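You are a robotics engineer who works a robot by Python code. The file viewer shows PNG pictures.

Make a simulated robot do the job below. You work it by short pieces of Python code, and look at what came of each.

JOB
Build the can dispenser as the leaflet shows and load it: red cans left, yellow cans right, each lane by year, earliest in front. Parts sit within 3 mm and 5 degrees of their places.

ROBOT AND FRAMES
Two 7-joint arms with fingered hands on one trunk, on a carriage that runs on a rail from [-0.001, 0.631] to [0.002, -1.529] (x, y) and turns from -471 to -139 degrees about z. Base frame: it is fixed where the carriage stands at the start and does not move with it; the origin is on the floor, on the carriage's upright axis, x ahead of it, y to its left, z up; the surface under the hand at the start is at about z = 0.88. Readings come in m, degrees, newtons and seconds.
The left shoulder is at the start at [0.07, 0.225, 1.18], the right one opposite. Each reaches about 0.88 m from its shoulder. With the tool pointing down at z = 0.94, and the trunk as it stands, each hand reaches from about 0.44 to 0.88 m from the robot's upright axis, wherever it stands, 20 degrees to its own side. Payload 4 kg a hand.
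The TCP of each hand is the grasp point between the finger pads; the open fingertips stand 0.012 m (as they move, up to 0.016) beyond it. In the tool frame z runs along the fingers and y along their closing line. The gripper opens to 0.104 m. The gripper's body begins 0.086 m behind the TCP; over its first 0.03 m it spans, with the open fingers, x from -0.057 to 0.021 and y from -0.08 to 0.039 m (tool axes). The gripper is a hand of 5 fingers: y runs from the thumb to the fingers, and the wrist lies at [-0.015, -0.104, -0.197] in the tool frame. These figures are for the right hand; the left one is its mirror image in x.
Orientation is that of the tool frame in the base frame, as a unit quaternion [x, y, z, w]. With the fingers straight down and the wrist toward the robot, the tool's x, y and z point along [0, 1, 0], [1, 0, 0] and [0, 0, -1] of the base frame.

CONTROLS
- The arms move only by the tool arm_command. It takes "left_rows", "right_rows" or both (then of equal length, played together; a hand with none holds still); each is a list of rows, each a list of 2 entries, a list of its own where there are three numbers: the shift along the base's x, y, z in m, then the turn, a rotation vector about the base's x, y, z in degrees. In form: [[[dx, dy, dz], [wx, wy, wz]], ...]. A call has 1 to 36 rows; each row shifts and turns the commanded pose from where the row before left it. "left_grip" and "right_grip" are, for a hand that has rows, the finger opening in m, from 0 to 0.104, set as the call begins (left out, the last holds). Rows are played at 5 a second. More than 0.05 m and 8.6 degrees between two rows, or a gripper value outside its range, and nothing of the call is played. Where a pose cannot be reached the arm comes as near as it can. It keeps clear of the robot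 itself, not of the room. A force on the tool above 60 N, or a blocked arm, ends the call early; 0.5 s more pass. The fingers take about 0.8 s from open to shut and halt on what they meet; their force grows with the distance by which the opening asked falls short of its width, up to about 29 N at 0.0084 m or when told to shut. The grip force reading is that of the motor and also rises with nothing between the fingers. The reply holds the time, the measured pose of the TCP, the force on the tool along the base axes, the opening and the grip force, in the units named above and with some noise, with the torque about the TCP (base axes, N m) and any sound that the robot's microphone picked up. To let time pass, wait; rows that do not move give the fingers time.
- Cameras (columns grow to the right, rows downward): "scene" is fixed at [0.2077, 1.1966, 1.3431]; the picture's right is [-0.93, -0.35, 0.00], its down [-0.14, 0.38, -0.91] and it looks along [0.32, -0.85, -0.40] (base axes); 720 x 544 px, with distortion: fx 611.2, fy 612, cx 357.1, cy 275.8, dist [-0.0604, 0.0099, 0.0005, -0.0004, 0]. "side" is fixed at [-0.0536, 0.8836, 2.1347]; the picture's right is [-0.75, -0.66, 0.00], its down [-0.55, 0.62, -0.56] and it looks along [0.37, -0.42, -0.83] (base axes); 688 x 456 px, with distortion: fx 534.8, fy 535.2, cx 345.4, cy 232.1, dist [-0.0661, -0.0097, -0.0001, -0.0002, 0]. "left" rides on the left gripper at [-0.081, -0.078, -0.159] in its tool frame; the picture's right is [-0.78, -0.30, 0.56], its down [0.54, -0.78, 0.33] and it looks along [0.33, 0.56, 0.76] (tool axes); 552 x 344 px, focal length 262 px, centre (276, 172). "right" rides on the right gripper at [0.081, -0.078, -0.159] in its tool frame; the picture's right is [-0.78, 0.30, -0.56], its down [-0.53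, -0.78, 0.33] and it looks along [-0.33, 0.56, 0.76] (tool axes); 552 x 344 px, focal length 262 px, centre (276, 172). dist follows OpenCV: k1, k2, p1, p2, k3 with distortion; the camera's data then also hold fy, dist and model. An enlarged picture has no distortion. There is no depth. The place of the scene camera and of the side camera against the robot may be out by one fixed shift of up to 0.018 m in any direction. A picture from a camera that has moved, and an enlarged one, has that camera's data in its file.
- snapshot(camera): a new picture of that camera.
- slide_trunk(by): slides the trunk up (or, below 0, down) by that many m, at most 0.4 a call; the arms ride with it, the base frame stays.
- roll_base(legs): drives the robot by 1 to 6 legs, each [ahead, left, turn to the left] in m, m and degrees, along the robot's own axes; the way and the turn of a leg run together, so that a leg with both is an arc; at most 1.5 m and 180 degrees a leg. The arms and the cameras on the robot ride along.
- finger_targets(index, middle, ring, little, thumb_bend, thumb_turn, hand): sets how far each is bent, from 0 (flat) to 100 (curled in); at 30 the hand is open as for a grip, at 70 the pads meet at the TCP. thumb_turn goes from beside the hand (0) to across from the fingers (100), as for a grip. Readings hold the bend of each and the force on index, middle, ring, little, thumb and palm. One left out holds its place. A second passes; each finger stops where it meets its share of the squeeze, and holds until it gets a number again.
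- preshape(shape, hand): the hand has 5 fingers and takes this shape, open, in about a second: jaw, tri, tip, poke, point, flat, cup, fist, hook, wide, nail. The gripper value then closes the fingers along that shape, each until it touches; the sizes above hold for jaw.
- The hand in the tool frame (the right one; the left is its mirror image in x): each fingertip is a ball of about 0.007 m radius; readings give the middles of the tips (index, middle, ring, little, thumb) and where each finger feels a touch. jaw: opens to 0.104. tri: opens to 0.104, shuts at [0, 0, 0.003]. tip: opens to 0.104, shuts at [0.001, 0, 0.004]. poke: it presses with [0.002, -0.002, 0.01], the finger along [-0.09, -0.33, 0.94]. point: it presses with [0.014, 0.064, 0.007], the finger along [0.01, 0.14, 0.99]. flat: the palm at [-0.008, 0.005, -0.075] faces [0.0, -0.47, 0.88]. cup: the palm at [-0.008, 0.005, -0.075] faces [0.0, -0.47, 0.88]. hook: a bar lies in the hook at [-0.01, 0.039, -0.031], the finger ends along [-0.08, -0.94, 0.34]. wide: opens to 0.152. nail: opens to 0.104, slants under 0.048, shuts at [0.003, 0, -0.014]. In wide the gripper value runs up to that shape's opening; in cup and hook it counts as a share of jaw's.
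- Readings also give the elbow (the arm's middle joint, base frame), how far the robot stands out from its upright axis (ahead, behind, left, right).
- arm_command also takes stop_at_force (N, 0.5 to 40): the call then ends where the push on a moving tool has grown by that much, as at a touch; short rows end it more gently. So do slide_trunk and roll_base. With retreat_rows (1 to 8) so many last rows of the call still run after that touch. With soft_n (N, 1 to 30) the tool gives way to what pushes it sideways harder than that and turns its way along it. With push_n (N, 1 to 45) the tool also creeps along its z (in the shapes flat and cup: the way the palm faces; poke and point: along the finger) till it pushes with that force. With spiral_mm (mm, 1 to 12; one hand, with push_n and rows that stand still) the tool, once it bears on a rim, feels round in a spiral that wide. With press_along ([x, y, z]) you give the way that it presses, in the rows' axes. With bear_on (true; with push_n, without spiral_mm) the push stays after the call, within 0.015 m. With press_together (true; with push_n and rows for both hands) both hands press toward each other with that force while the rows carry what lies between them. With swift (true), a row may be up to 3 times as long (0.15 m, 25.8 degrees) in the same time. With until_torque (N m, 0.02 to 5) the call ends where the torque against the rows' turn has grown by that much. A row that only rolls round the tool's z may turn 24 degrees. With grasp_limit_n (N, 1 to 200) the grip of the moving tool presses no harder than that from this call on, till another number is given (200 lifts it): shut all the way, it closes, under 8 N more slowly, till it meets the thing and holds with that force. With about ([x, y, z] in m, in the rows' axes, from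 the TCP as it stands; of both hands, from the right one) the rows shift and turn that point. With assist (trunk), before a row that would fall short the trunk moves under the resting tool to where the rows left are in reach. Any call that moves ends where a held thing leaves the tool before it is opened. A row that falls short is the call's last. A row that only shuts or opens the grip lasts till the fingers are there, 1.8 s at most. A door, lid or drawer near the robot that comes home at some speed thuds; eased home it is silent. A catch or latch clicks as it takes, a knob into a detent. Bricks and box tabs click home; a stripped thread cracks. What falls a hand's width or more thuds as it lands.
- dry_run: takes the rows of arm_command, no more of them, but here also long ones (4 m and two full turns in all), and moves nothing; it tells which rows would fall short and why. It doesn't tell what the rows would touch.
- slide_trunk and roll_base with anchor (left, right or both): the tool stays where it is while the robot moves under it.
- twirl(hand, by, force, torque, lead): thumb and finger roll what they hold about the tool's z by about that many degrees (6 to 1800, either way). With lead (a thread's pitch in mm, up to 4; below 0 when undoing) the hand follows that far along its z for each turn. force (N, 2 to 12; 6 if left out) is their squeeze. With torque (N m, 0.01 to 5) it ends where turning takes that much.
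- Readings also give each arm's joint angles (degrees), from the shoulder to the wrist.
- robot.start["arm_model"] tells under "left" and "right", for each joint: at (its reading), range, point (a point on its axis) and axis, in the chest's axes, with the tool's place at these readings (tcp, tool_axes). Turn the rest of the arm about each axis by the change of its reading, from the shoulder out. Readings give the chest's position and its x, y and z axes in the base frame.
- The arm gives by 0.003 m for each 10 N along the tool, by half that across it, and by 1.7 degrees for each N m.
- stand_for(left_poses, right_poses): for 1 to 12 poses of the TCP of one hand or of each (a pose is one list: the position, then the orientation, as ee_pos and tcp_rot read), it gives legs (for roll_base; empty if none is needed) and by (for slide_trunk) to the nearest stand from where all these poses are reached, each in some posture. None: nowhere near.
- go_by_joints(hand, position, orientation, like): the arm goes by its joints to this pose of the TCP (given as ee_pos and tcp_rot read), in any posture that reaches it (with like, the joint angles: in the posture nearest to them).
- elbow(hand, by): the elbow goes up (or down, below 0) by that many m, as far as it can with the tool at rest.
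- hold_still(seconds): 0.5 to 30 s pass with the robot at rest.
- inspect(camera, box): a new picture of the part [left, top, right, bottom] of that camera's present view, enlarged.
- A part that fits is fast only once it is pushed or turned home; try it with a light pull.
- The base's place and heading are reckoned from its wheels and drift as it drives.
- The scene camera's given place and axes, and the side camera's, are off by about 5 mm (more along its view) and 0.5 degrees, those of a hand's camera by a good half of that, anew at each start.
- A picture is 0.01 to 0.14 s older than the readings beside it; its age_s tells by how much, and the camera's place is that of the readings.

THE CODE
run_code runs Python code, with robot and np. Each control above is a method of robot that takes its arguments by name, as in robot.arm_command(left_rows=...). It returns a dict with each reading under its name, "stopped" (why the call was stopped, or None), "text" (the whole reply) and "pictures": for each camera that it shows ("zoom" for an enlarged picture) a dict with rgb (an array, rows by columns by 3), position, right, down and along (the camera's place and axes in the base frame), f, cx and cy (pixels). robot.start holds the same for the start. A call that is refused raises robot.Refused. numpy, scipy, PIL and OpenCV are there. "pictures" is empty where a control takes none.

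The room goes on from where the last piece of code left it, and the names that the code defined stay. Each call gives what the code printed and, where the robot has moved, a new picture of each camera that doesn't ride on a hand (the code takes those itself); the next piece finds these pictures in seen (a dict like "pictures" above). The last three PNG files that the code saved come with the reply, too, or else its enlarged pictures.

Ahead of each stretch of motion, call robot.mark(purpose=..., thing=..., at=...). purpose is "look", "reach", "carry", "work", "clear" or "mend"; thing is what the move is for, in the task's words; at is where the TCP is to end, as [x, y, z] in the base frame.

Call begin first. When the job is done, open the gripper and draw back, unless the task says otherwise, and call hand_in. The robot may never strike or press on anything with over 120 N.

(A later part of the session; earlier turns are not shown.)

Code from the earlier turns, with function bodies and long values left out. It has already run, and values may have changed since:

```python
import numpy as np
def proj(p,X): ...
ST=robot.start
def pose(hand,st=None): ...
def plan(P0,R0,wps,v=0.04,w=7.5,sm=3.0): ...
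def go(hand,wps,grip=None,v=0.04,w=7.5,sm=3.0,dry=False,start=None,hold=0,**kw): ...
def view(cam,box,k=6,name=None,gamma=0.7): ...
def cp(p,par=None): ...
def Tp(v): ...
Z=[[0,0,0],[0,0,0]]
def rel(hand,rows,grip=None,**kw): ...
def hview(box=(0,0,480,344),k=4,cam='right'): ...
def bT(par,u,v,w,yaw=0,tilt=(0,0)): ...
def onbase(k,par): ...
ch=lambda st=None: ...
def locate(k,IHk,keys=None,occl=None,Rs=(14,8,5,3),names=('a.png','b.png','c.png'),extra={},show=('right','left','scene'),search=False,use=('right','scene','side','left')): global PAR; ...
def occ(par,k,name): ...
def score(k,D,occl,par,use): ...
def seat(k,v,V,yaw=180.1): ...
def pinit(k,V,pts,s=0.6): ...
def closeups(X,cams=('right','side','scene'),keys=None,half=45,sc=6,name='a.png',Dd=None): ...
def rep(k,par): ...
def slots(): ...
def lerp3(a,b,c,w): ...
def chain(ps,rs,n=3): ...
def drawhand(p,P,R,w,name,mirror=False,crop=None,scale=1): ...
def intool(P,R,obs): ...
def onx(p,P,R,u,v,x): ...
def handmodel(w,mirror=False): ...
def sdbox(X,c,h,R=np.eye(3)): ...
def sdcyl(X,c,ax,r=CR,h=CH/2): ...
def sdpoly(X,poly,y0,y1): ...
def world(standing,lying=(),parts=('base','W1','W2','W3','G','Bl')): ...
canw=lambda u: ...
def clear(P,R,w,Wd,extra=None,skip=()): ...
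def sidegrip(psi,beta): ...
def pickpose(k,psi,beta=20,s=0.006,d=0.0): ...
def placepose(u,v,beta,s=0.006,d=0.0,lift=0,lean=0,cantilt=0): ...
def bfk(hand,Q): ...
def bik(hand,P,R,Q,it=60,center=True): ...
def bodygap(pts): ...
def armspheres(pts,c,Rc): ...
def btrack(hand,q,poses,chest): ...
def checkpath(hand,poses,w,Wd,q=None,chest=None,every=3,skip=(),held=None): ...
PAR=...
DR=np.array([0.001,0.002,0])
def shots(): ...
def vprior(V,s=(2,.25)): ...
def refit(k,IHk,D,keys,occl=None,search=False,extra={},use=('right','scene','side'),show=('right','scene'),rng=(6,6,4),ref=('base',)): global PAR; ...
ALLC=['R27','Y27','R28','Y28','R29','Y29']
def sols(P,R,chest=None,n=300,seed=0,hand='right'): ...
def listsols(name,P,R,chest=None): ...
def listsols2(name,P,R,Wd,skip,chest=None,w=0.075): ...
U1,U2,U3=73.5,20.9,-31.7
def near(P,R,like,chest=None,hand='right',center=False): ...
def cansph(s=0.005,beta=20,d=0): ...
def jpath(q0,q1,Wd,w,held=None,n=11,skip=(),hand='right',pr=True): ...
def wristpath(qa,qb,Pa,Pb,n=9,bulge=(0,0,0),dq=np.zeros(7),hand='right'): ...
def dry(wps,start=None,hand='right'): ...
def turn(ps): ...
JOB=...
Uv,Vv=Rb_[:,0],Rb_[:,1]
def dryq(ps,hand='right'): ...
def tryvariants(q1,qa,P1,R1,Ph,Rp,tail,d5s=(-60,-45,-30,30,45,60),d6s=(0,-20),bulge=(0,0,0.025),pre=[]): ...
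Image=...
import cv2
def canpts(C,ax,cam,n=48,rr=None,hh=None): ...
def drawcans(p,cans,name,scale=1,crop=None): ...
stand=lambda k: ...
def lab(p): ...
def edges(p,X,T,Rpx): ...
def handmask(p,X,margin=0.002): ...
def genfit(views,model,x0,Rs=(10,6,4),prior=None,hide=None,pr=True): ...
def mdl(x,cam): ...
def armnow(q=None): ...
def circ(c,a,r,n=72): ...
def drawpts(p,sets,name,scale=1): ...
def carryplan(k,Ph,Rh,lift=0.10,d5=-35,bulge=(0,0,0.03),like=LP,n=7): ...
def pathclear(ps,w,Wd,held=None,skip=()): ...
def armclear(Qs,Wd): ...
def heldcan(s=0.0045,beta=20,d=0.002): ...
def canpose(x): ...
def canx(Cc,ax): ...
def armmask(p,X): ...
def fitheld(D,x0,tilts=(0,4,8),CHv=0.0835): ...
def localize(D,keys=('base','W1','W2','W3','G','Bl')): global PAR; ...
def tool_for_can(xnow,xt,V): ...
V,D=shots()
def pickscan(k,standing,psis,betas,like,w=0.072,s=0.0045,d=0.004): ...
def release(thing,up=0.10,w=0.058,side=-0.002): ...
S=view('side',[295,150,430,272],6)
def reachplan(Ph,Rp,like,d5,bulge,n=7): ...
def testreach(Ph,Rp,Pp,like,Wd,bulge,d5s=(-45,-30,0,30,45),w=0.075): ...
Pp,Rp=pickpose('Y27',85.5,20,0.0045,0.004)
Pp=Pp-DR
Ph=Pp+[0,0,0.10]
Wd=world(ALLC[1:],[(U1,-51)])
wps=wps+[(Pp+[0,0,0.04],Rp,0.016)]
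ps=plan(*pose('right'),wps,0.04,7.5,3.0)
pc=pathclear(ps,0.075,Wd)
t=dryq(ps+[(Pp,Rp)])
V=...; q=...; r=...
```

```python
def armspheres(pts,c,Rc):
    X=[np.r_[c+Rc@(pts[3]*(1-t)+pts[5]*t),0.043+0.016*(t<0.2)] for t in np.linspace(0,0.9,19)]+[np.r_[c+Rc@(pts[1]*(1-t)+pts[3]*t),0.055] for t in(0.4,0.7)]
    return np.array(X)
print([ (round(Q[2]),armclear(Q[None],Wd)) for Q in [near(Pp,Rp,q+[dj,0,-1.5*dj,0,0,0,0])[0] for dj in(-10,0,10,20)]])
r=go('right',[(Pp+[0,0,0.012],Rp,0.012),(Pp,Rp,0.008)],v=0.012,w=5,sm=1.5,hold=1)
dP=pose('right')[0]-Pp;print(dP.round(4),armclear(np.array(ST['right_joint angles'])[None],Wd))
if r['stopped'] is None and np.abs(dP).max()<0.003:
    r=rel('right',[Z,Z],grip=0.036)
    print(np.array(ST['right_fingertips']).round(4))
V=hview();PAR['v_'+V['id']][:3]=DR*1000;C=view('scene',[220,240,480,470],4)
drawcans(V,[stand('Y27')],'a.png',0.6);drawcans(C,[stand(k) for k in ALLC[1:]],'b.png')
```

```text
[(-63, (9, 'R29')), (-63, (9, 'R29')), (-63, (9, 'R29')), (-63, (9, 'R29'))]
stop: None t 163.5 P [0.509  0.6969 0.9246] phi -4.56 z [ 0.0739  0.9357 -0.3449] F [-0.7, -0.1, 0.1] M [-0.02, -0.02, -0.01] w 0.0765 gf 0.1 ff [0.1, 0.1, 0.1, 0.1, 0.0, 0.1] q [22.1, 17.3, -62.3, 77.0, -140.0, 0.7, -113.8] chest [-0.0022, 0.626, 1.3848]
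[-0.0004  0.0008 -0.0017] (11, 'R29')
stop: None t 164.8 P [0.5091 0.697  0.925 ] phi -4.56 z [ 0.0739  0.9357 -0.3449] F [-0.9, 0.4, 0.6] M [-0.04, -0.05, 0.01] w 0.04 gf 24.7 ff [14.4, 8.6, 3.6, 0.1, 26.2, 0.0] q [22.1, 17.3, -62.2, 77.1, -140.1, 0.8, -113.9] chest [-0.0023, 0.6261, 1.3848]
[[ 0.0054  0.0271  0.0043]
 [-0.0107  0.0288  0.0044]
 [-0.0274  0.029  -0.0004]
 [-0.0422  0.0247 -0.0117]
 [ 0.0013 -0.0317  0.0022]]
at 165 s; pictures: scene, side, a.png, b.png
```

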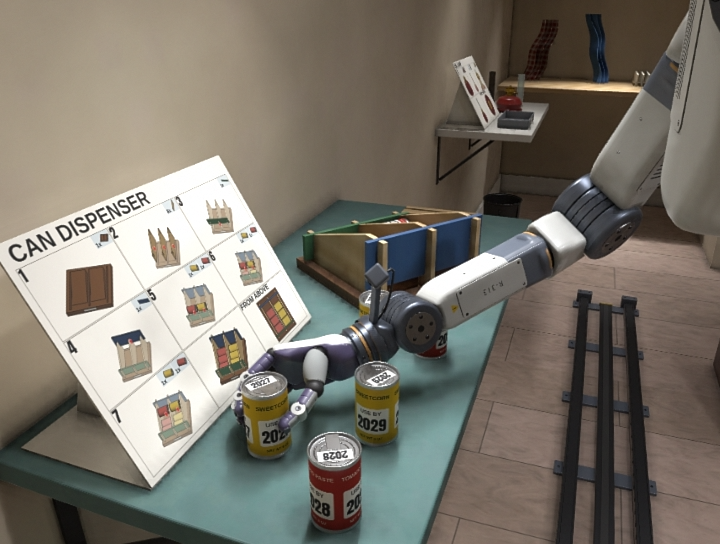

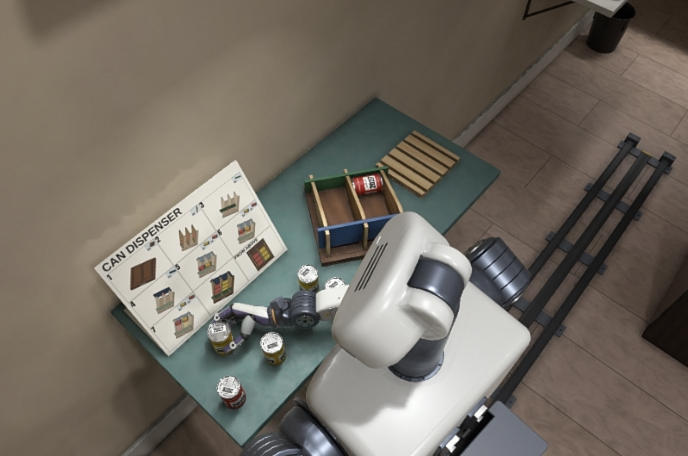

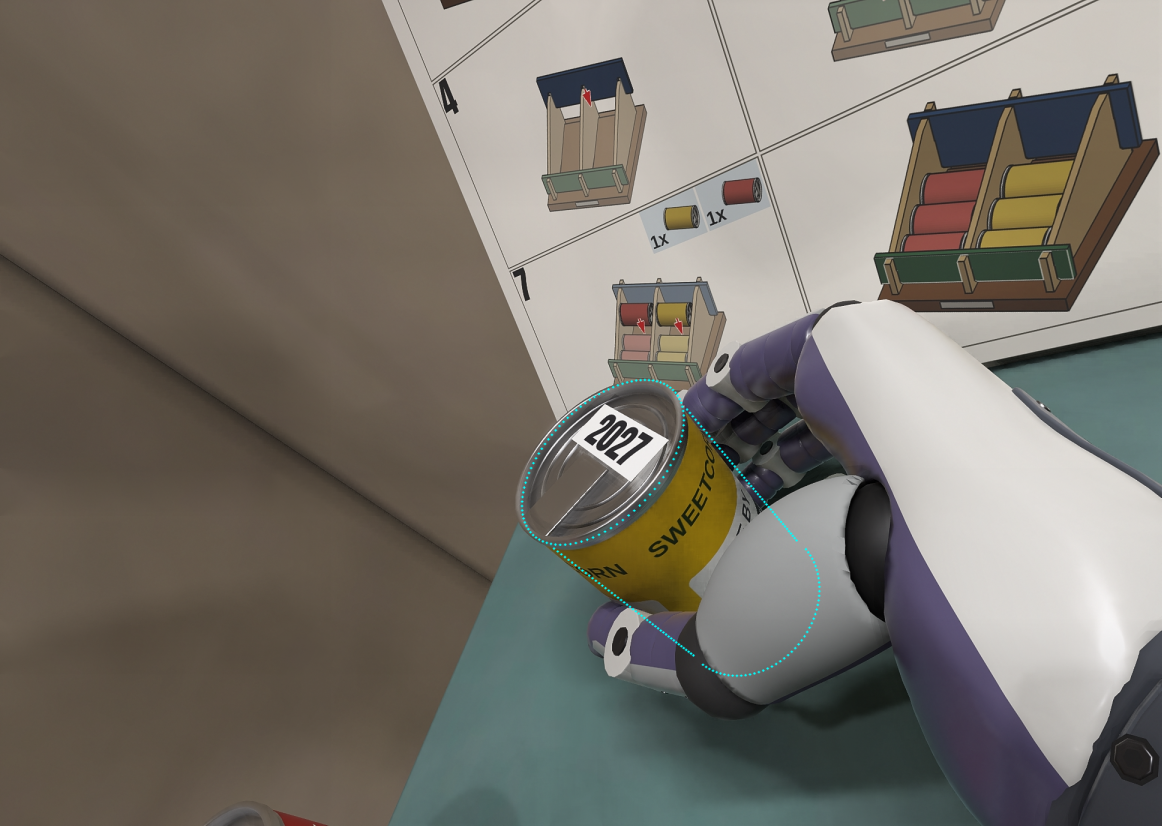

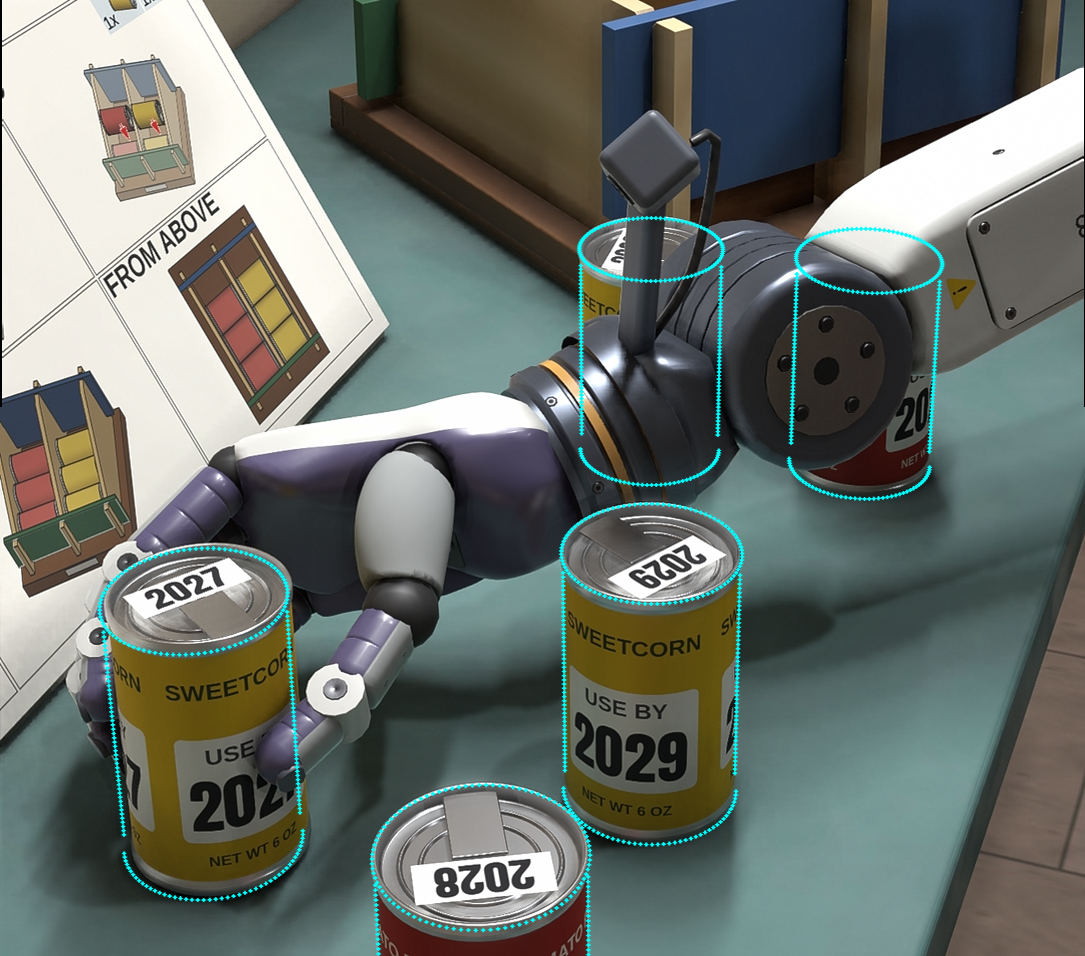

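```python
def testcarry(Ph,Rh,Pl,Wd,bulge,held,d5s=(-35,0,20,45),lift=0.10):
    for d5 in d5s:
        wps,Qs=carryplan(None,Ph,Rh,lift=lift,d5=d5,bulge=bulge);res=[]
        for vv,ww in((0.04,7.5),(0.033,6.2)):
            ps=plan(*pose('right'),wps,vv,ww,3.0);res.append((len(ps),dryq(ps+[(Pl,Rh)])))
        print(d5,turn(ps),res,pathclear(ps[4:],0.046,Wd,held,('table',)),armclear(Qs,Wd))
Pl,Rl_=placepose(34,51.4,22,0.0035,0.003,lift=1);Pl=Pl-DR;Ph=Pl+[0,0,0.09];Wd=world(ALLC[2:],[(U1,-51)])
testcarry(Ph,Rl_,Pl,Wd,(0.0,0,0.06),cansph(0.0035,22,0.003))
```

```text
-35 109 [(23, '(row 13: joint 5 at its end (1 is at the shoulde'), (26, '(row 15: joint 5 at its end (1 is at the shoulde')] [(21, 'W1', 'held', 14), (21, 'W2', 'held', 21), (34, 'Bl', 'held', 12), (49, 'Y29', 'palm', 0)] (79, 'R29')
0 111 [(22, 'ok'), (26, 'ok')] [(21, 'W1', 'held', 20), (21, 'W2', 'held', 21), (36, 'Bl', 'held', 13), (48, 'Y29', 'palm', 0)] (79, 'R29')
20 119 [(24, 'ok'), (27, 'ok')] [(21, 'W1', 'held', 21), (21, 'W2', 'held', 22), (38, 'Bl', 'held', 13), (50, 'Y29', 'palm', 0)] (79, 'R29')
45 132 [(26, 'ok'), (29, 'ok')] [(21, 'W1', 'held', 22), (21, 'W2', 'held', 24), (39, 'Bl', 'held', 13), (52, 'Y29', 'palm', 0)] (79, 'R29')
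at 165 s; pictures: scene, side
```

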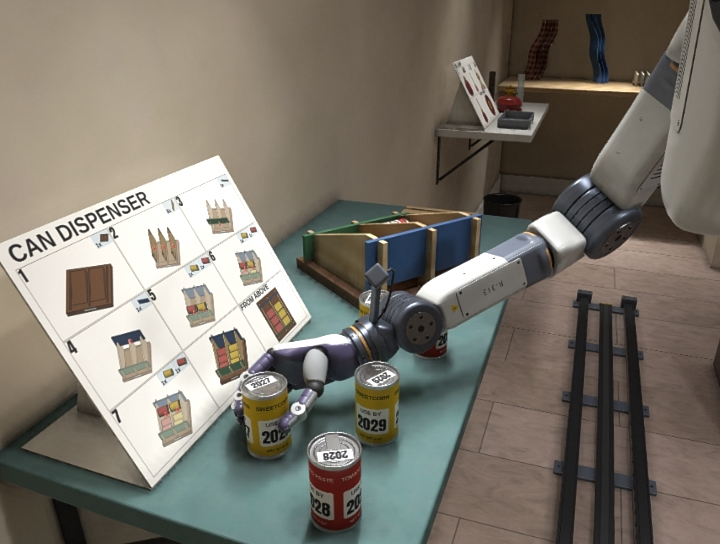

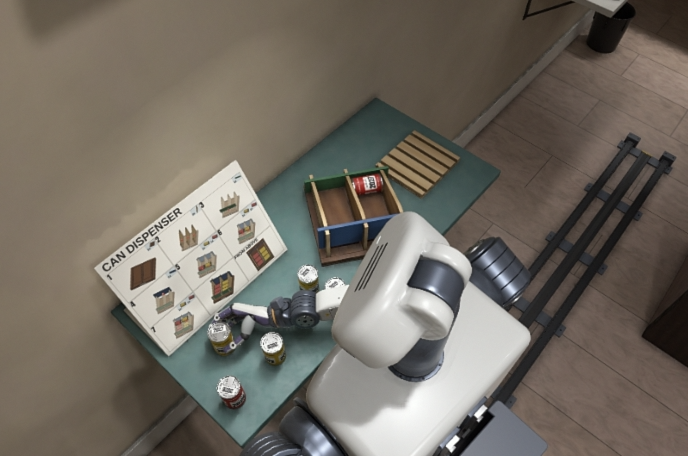

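```python
wps,Qs=carryplan(None,Ph,Rl_,d5=15,bulge=(0.01,0,0.07))
ps=plan(*pose('right'),wps,0.036,6.8,3.0);t=dryq(ps+[(Pl,Rl_)]);pc=pathclear(ps[4:],0.046,Wd,cansph(0.0035,22,0.003),('table',));print(t,pc)
def measure(s,beta,d,tilts=(0,4,8)):
    global V,D
    V,D=shots();localize(D);x0=canx(*heldcan(s,beta,d));print('nominal',x0.round(1));xc=fitheld(D,x0,tilts)
    for p,n,sc,m in((V,'a.png',1,400),(D['scene'],'b.png',2,200),(D['side'],'c.png',2,170)):
        x,y=proj(cp(p),canpose(xc)[0])[0].astype(int);drawcans(p,[canpose(xc)],n,sc,(max(0,x-m),max(0,y-m),x+m,y+m))
    return xc
if t=='ok' and pc[0][0]>15:
    robot.mark(purpose='carry',thing='yellow 2027 can to the right lane',at=[float(x) for x in Pl])
    r=go('right',wps,v=0.036,w=6.8,hold=1)
    xc=measure(0.0035,20,0.004)
```

```text
ok [(21, 'W1', 'held', 19), (21, 'W2', 'held', 20), (49, 'Bl', 'held', 12), (50, 'Y29', 'palm', 0)]
stop: None t 170.3 P [0.5814 0.2022 1.0241] phi -36.15 z [-0.2238 -0.2967 -0.9284] F [0.8, 0.6, -2.3] M [0.01, 0.01, 0.01] w 0.0407 gf 15.5 ff [7.2, 6.0, 2.1, 0.0, 15.3, 0.1] q [59.1, 43.6, -71.7, 83.4, -153.1, 88.6, -116.0] chest [-0.002, 0.6258, 1.3844]
Traceback (most recent call last):
  File "code117", line 12, in <module>
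    xc=measure(0.0035,20,0.004)
  File "code117", line 5, in measure
    V,D=shots();localize(D);x0=canx(*heldcan(s,beta,d));print('nominal',x0.round(1));xc=fitheld(D,x0,tilts)
                ~~~~~~~~^^^
  File "code109", line 24, in localize
    V=D['right'];PAR=fit([(V,list(keys),OC)],{'v_'+V['id']:None},PAR,Rs=(10,6,4),prior=vprior(V,(1,.12)))
                     ~~~^^^^^^^^^^^^^^^^^^^^^^^^^^^^^^^^^^^^^^^^^^^^^^^^^^^^^^^^^^^^^^^^^^^^^^^^^^^^^^^^^
  File "code19", line 87, in fit
    Ms=[measure(j[0],j[1],j[2],par,R=R,sel=j[3] if len(j)>3 else None) for j in jobs]
        ~~~~~~~^^^^^^^^^^^^^^^^^^^^^^^^^^^^^^^^^^^^^^^^^^^^^^^^^^^^^^^
TypeError: measure() got an unexpected keyword argument 'R'
at 170 s; pictures: scene, side, 1944_zoom.png, 1945_zoom.png, 1946_zoom.png
```

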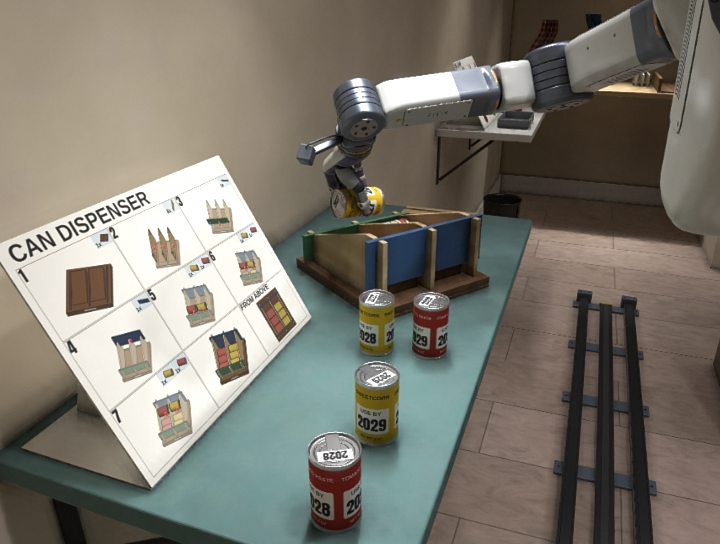

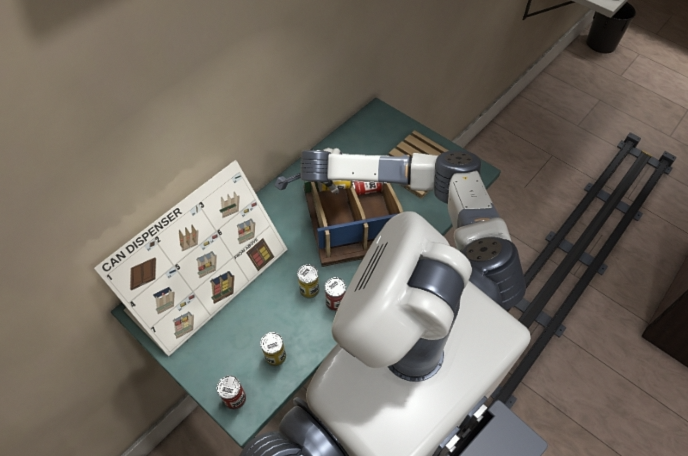

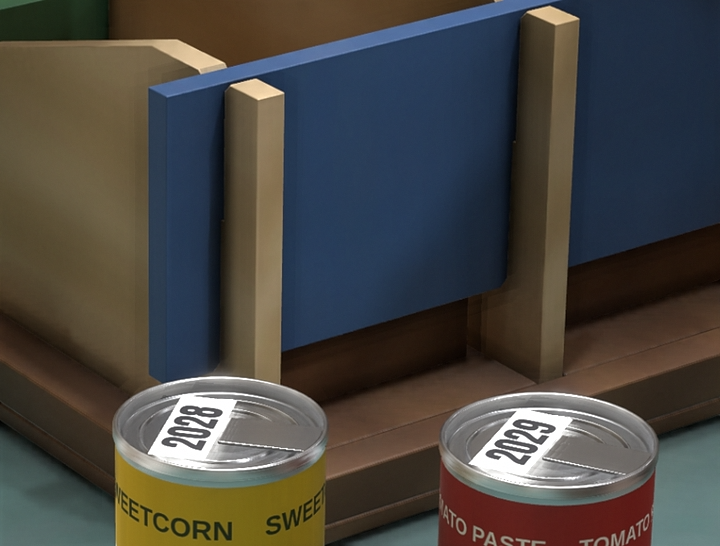

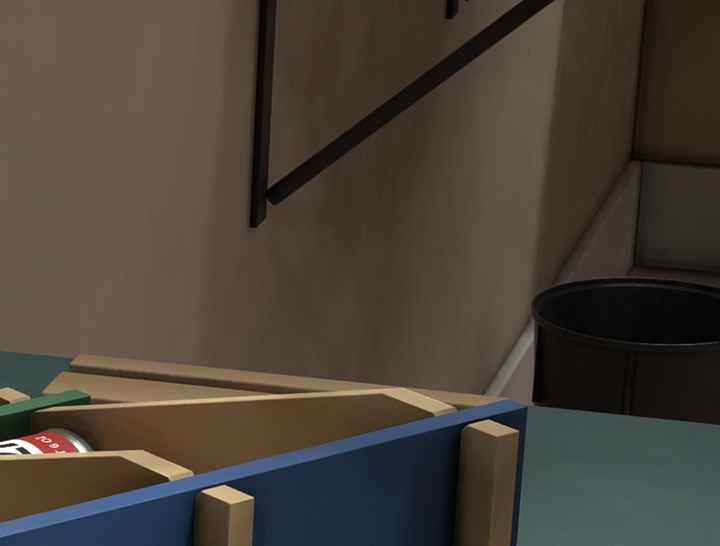

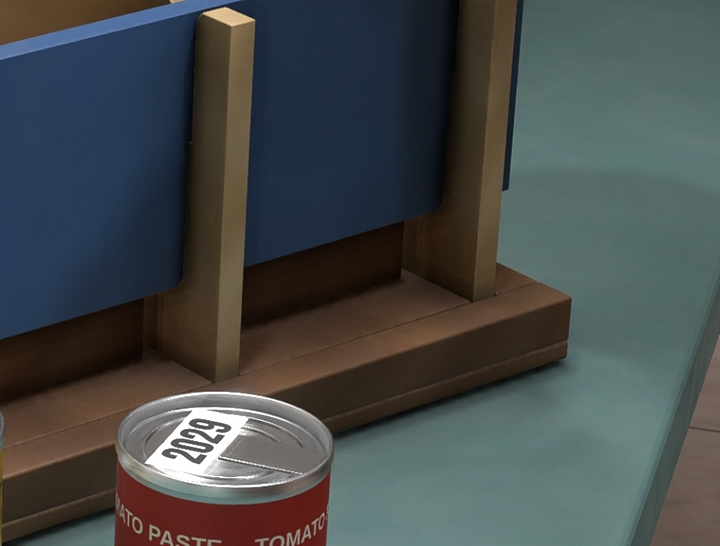

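```python
import linecache,ast,collections
meascan=measure
defs=collections.defaultdict(list)
for n in range(1,125):
    src=''.join(linecache.getlines('code%d'%n))
    if not src: continue
    try: tr=ast.parse(src)
    except Exception: continue
    for nd in tr.body:
        if isinstance(nd,ast.FunctionDef): defs[nd.name].append((n,ast.get_source_segment(src,nd)))
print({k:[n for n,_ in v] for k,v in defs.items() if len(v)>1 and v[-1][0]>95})
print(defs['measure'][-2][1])
```

```text
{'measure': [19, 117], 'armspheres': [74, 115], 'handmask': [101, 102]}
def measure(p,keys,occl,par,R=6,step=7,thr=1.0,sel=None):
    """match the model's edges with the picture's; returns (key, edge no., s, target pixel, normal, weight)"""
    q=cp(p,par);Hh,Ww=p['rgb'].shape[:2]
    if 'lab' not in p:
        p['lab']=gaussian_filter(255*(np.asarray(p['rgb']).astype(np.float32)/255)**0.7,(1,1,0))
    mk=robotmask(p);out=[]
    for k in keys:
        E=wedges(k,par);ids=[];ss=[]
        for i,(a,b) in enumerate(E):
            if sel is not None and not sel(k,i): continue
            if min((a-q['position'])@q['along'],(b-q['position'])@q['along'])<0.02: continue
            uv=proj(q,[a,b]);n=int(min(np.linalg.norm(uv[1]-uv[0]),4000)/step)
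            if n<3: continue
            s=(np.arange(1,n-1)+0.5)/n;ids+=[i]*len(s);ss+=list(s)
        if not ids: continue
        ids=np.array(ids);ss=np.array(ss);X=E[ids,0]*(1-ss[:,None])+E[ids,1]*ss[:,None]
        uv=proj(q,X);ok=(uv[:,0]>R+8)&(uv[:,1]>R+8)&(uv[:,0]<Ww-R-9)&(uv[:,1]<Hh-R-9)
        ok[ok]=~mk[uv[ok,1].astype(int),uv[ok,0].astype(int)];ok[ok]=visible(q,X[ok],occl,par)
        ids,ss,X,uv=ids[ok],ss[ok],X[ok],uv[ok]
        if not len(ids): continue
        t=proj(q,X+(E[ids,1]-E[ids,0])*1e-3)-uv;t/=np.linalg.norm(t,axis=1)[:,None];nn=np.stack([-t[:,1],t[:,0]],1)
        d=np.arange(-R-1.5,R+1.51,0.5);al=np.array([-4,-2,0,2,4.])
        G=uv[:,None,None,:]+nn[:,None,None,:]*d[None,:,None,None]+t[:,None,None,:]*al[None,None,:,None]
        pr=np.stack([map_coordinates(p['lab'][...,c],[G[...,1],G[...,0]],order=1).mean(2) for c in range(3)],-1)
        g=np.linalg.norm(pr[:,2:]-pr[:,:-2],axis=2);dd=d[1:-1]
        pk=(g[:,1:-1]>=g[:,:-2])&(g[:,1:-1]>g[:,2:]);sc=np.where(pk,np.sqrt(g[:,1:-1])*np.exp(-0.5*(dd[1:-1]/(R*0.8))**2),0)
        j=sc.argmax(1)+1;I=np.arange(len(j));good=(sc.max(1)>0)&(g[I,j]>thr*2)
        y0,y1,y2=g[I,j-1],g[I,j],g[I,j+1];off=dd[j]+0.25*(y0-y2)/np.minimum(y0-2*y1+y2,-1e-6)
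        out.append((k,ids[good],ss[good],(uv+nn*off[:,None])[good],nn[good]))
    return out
at 170 s; pictures: none, as the robot has not moved
```

```python
exec(defs['measure'][0][1])
xc=meascan(0.0035,20,0.004)
```

```text
right:1044pts med 0.44
v_V74 [ 0.95  2.83 -0.33 -0.05  0.12 -0.03] +- [0.43 0.28 0.17 0.04 0.07 0.04]
nominal [ 34.3  52.  127.   -0.   -1.8]
0 [ 34.3  51.5 127.    3.6   7.1] 184
4 [ 32.7  51.9 127.5   0.4   6.2] 222
8 [ 32.7  52.  127.5   0.4   6.4] 221
at 170 s; pictures: a.png, b.png, c.png
```

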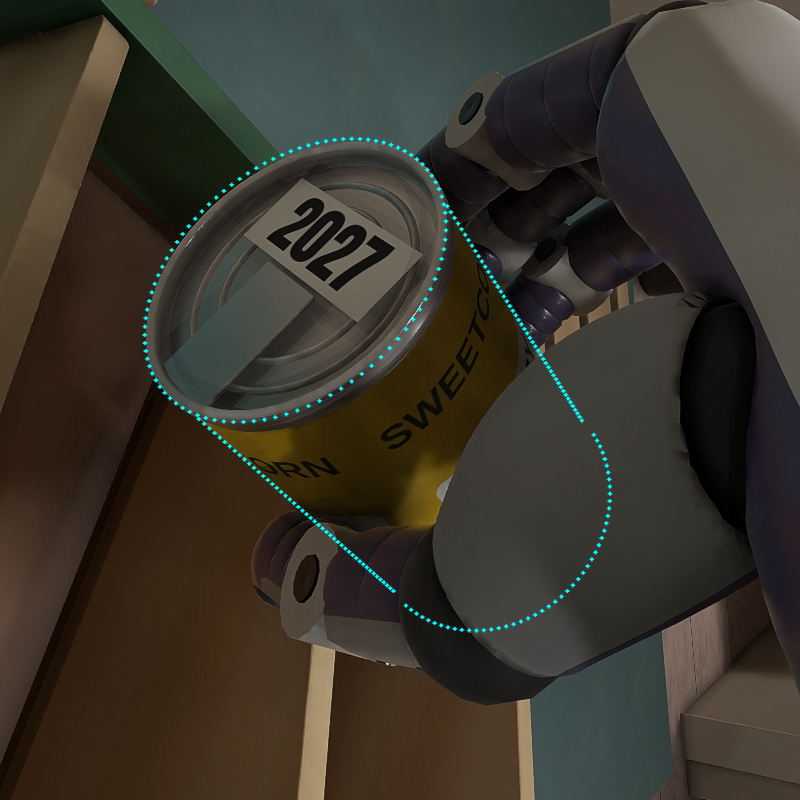

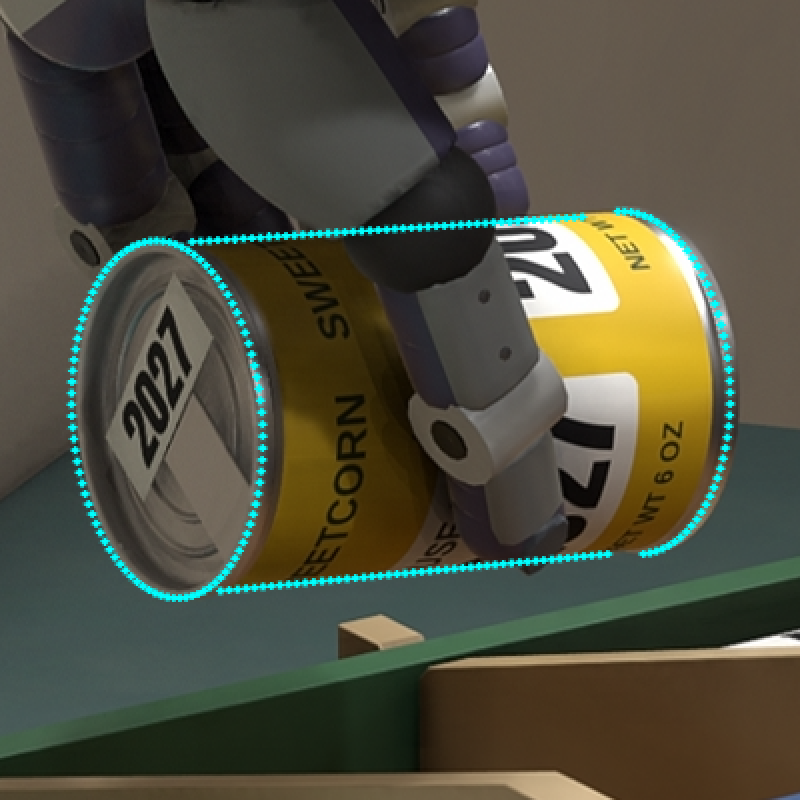

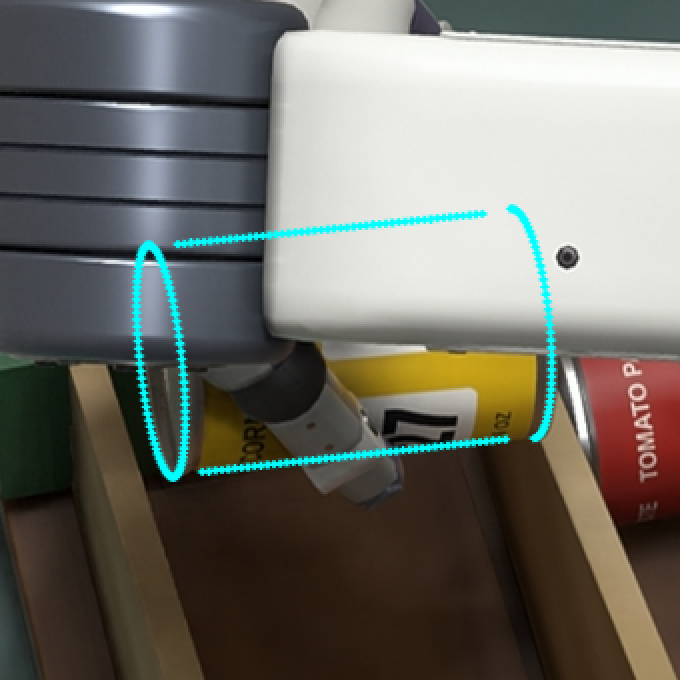

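```python
xc=np.array([32.7,51.4,127.5,0.4,6.3])
print([onbase(k,PAR)[0].round(1) for k in('W1','W2','W3')])
for tilt in(2,3,4,5):
    for u in(34,37):
        xt=np.array([u,51.2,canw(u)+42*np.sin(np.radians(tilt))-1.0,0,tilt]);Pl,Rl_,Pw,Rw=tool_for_can(xc,xt,V)
        print(tilt,u,'can gap',round((93.2-84.6*np.cos(np.radians(tilt))-52.6*np.sin(np.radians(tilt)))/2,1),[clear(Pw,Rw,w_,Wd)[:3] for w_ in(0.044,0.057)])
```

```text
[array([ -0.5, 102.4, -14.3]), array([ -0.5,   0.3, -14.4]), array([  -0.3, -101.6,  -14.5])]
2 34 can gap 3.4 [[(-2.0, 'W1', 'thumb'), (8.7, 'base', 'thumb'), (9.3, 'G', 'middle')], [(-2.1, 'W1', 'thumb'), (6.8, 'G', 'middle'), (8.2, 'base', 'thumb')]]
2 37 can gap 3.4 [[(-1.7, 'W1', 'thumb'), (6.4, 'G', 'middle'), (8.7, 'base', 'thumb')], [(-1.7, 'W1', 'thumb'), (3.8, 'G', 'middle'), (8.2, 'base', 'thumb')]]
3 34 can gap 3.0 [[(-0.4, 'W1', 'thumb'), (9.5, 'base', 'thumb'), (9.7, 'G', 'middle')], [(-0.5, 'W1', 'thumb'), (6.9, 'G', 'middle'), (8.9, 'base', 'thumb')]]
3 37 can gap 3.0 [[(-0.1, 'W1', 'thumb'), (6.9, 'G', 'middle'), (9.5, 'base', 'thumb')], [(-0.1, 'W1', 'thumb'), (3.9, 'G', 'middle'), (8.9, 'base', 'thumb')]]
4 34 can gap 2.6 [[(1.2, 'W1', 'thumb'), (9.6, 'W2', 'little'), (10.1, 'G', 'middle')], [(1.2, 'W1', 'thumb'), (7.0, 'G', 'middle'), (9.6, 'W2', 'little')]]
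4 37 can gap 2.6 [[(1.6, 'W1', 'thumb'), (7.3, 'G', 'middle'), (9.6, 'W2', 'little')], [(1.5, 'W1', 'thumb'), (4.0, 'G', 'middle'), (9.6, 'W2', 'little')]]
5 34 can gap 2.2 [[(2.8, 'W1', 'thumb'), (9.2, 'W2', 'little'), (10.5, 'G', 'middle')], [(2.8, 'W1', 'thumb'), (7.2, 'G', 'middle'), (9.2, 'W2', 'little')]]
5 37 can gap 2.2 [[(3.2, 'W1', 'thumb'), (7.7, 'G', 'middle'), (9.2, 'W2', 'little')], [(3.1, 'W1', 'thumb'), (4.2, 'G', 'middle'), (9.2, 'W2', 'little')]]
at 170 s; pictures: none, as the robot has not moved
```

```python
def lower(xc,u,v,tilt,lift=-0.5,mid=0.072,force=5):
    global Pl,Rl_
    xt=np.array([u,v,canw(u)+42*np.sin(np.radians(tilt))+lift,0,tilt]);Pl,Rl_,Pw,Rw=tool_for_can(xc,xt,V)
    wps=[(Pl+[0,0,mid],Rl_,0.005,1.2),(Pl+[0,0,0.008],Rl_,0.005),(Pl,Rl_,0.003)]
    print(dryq(wps));r=go('right',wps,v=0.005,w=1.2,sm=1,hold=1,stop_at_force=force);print((pose('right')[0]-Pl).round(4));return r,xt
r,xt=lower(xc,35,50.8,4.3,lift=-1)
S=view('side',[295,150,430,272],6);C=view('scene',[290,150,510,315],6);V=hview();PAR['v_'+V['id']][:3]=DR*1000
drawcans(S,[canpose(xt)],'a.png');drawcans(C,[canpose(xt)],'b.png',0.8);drawcans(V,[canpose(xt)],'c.png',0.5)
```

```text
ok
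stop: None t 175.0 P [0.5832 0.1987 0.9329] phi -36.06 z [-0.2376 -0.3231 -0.916 ] F [0.2, -1.2, -0.6] M [0.09, -0.01, 0.03] w 0.0408 gf 15.8 ff [7.0, 6.3, 2.3, 0.1, 16.9, 0.0] q [59.7, 38.2, -86.2, 70.9, -152.3, 77.2, -107.9] chest [-0.0021, 0.6257, 1.3849]
[ 0.0004 -0.0015  0.0005]
at 175 s; pictures: scene, side, a.png, b.png, c.png
```

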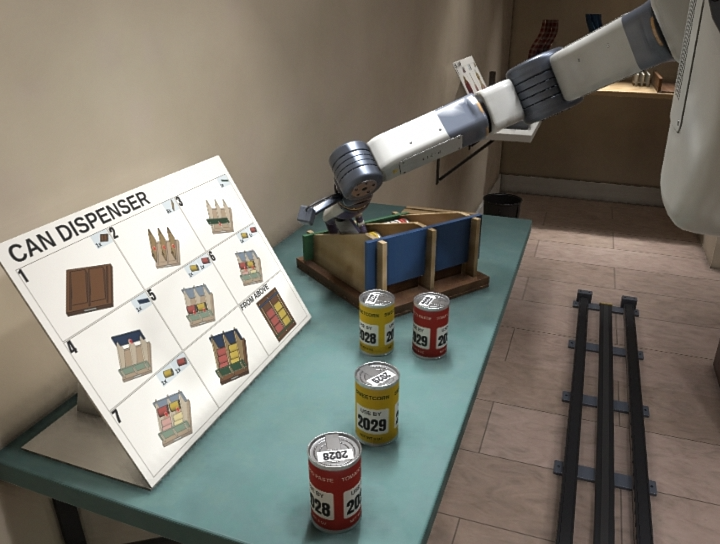

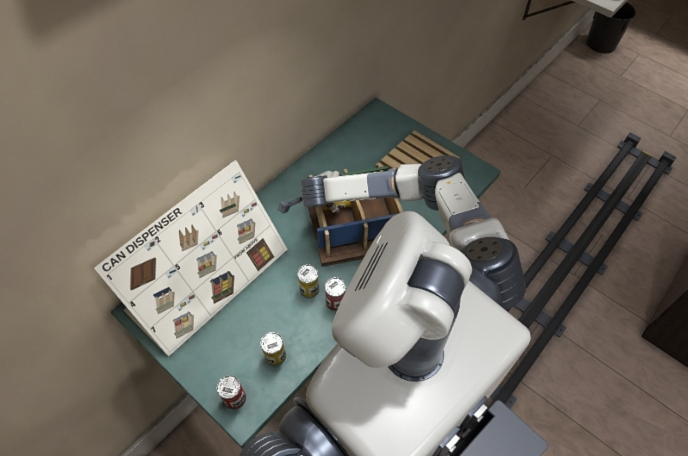

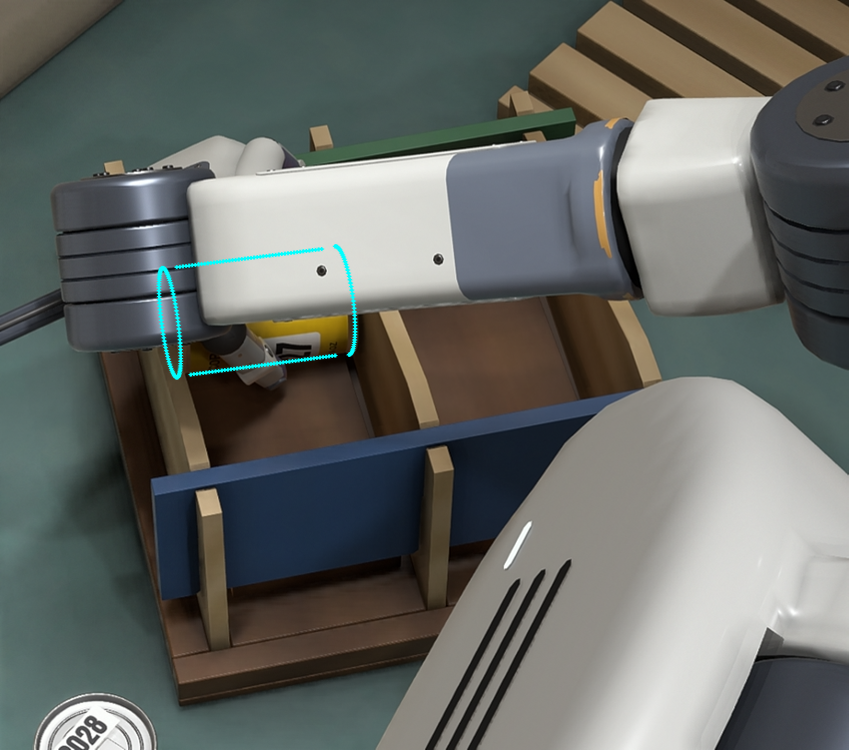

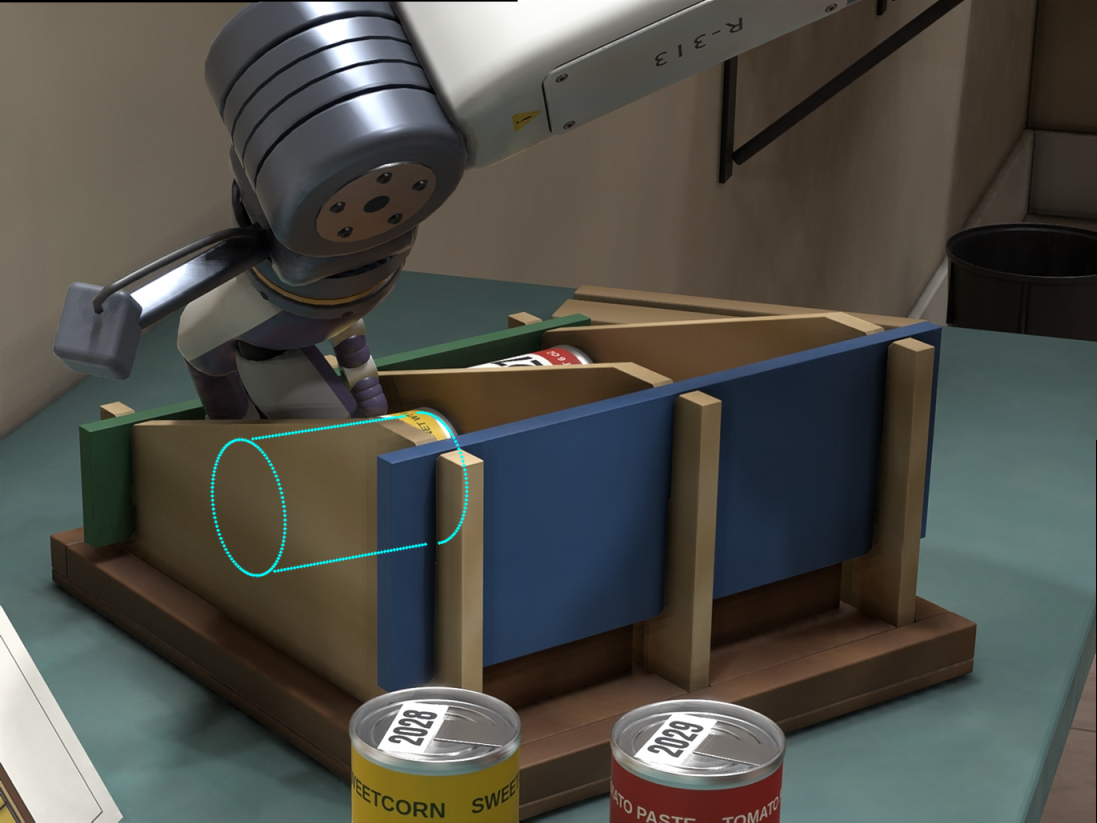

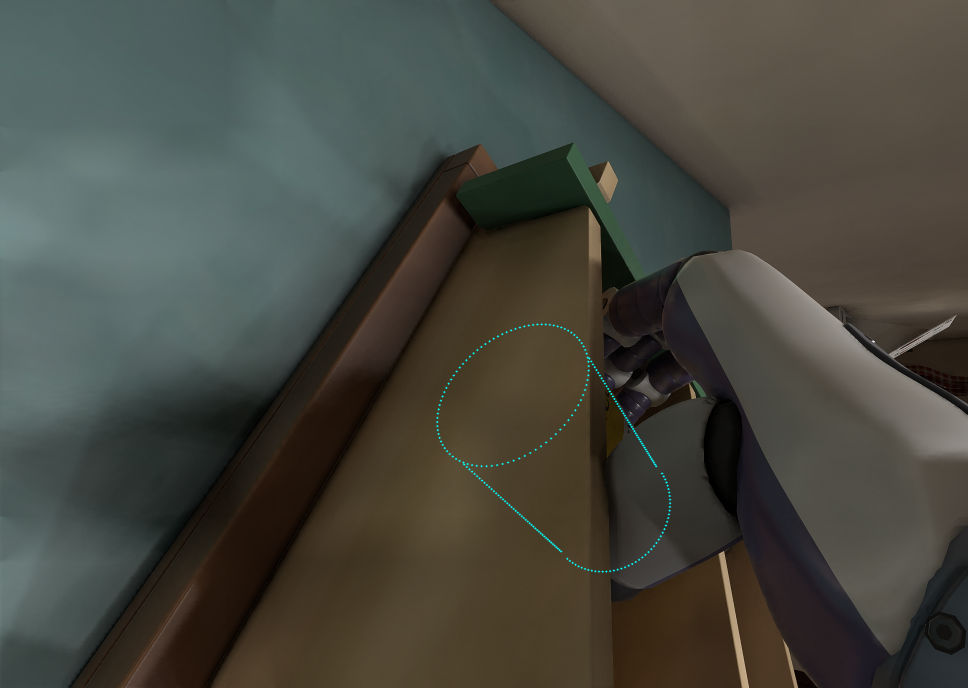

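```python
r=release('yellow 2027 can',up=0.105,w=0.058,side=-0.002)
S=view('side',[295,150,430,272],6);V=hview();PAR['v_'+V['id']][:3]=DR*1000
cs=[canpose([U1,-50.7,canw(U1),0,0]),canpose([U1,51.3,canw(U1),0,0])]
drawcans(S,cs,'a.png');drawcans(V,cs,'b.png',0.6)
```

```text
stop: None t 177.3 P [0.5789 0.1959 1.0369] phi -36.05 z [-0.2383 -0.3256 -0.915 ] F [0.2, 0.0, -0.4] M [0.04, 0.01, 0.0] w 0.0604 gf 0.0 ff [0.0, 0.0, 0.0, 0.1, 0.1, 0.0] q [67.9, 45.0, -83.7, 83.9, -147.0, 87.7, -112.5] chest [0.0003, 0.6269, 1.3825]
[]
at 177 s; pictures: scene, side, a.png, b.png
```

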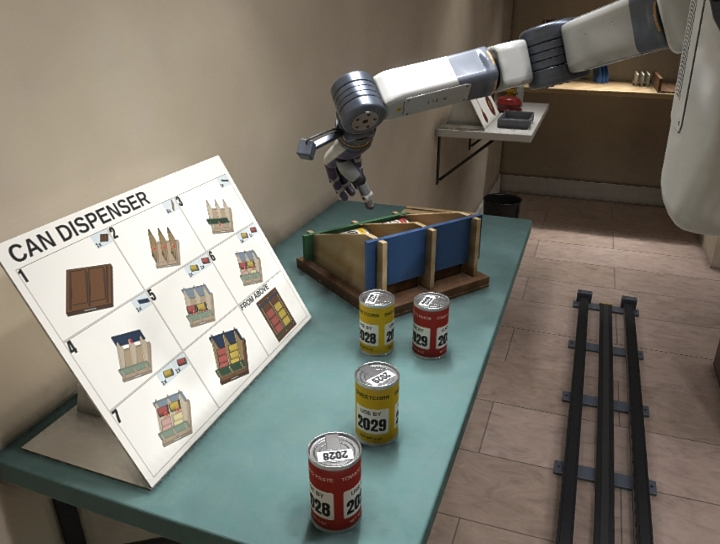

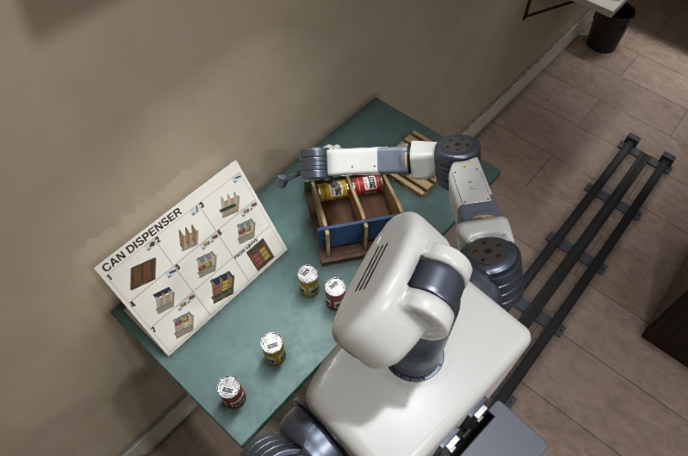

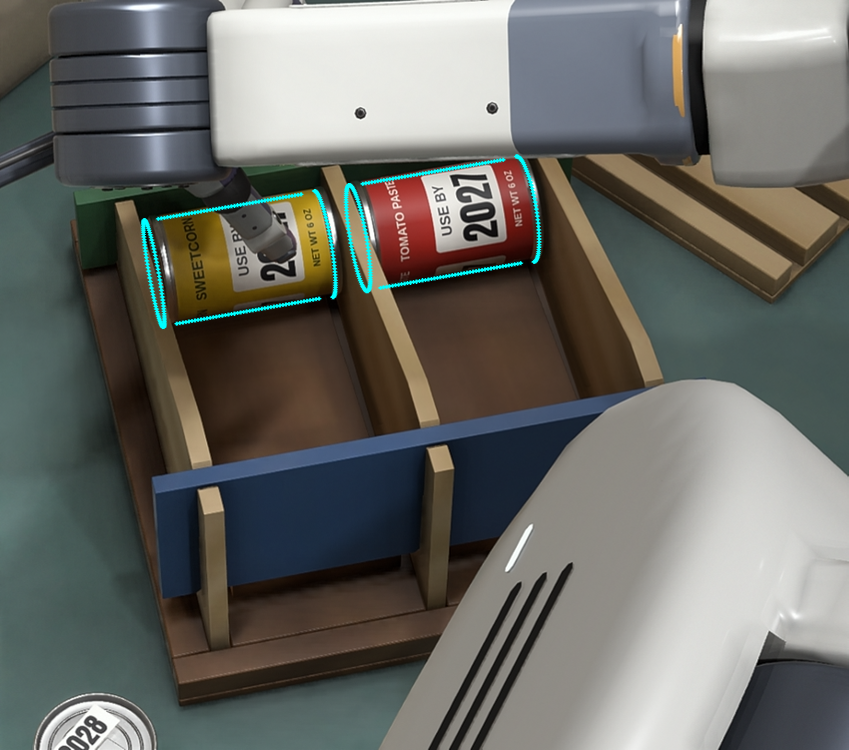

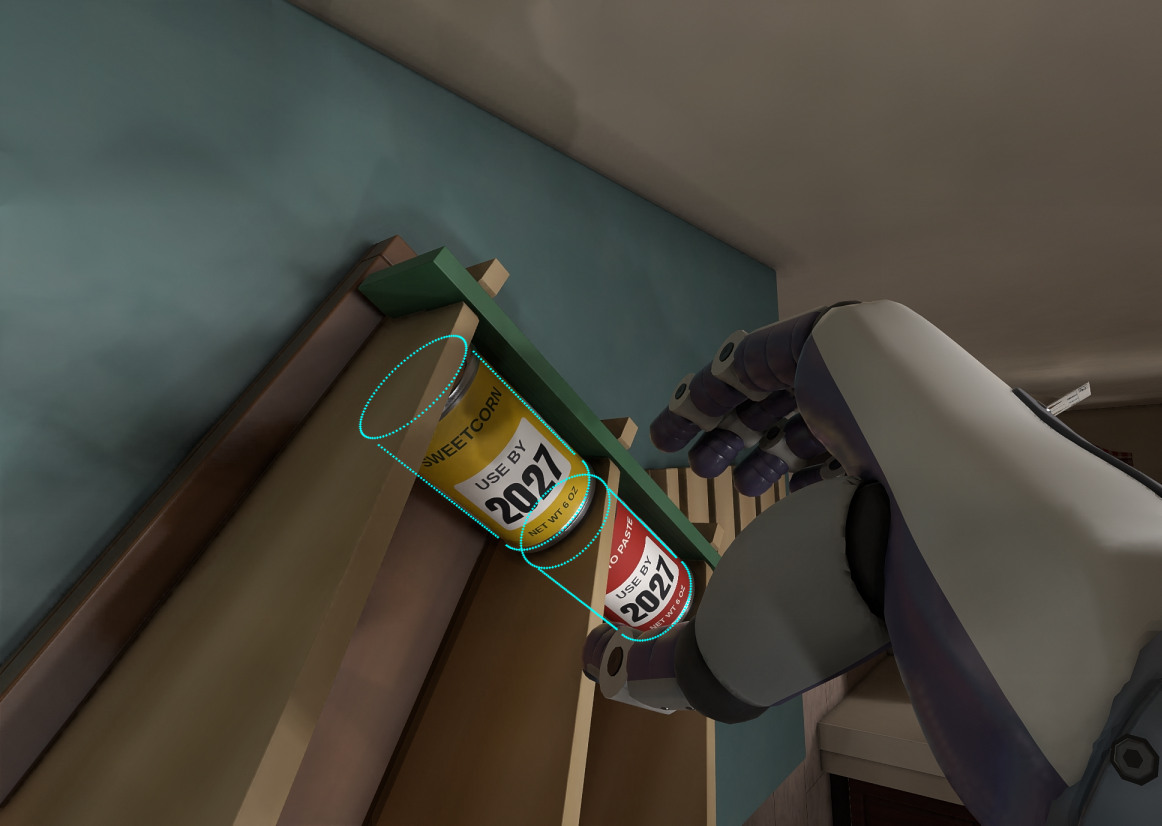

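```python
V,D=shots();localize(D);S=D['side']
def unroll(p,u,v0,name=None,vr=(-56,56),ar=(-60,60),rr=0.0256,res=8):
    """picture of the can's mantle as seen from p, laid flat: columns = v"""
    c=cp(p);C0,Rb=bT(PAR,u,v0,canw(u));ax=Rb[:,1];o=np.array(c['position'])-C0;e1=o-(o@ax)*ax;e1/=np.linalg.norm(e1);e2=np.cross(ax,e1)
    vs=np.arange(vr[0],vr[1],1/res)/1000;As=np.radians(np.arange(ar[0],ar[1],np.degrees(1/res/26)))
    X=C0+vs[None,:,None]*ax+rr*(np.cos(As)[:,None,None]*e1+np.sin(As)[:,None,None]*e2);xy=proj(c,X.reshape(-1,3)).reshape(len(As),len(vs),2).astype(np.float32)
    im=cv2.remap(np.ascontiguousarray(p['rgb']),xy[...,0],xy[...,1],cv2.INTER_CUBIC);im=(255*(im/255.)**0.7).astype(np.uint8)
    for t in range(-50,51,5):
        x=int((t-vr[0])*res);cv2.line(im,(x,0),(x,14 if t%10 else 24),(0,255,255),1)
        if t%10==0: cv2.putText(im,str(t),(x-12,40),0,0.5,(0,255,255),1)
    return im
Image.fromarray(np.concatenate([unroll(S,U1,51.3,ar=(-45,45)),unroll(S,U1,-50.7,ar=(-45,45))],0)).save('a.png')
Image.fromarray(np.concatenate([unroll(V,U1,51.3,ar=(-60,60)),unroll(V,U1,-50.7,ar=(-60,60))],0)).save('b.png')
```

```text
right:1232pts med 0.50
v_V77 [ 0.63  1.5  -1.2  -0.03  0.05  0.01] +- [0.39 0.23 0.16 0.04 0.06 0.04]
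at 177 s; pictures: a.png, b.png
```

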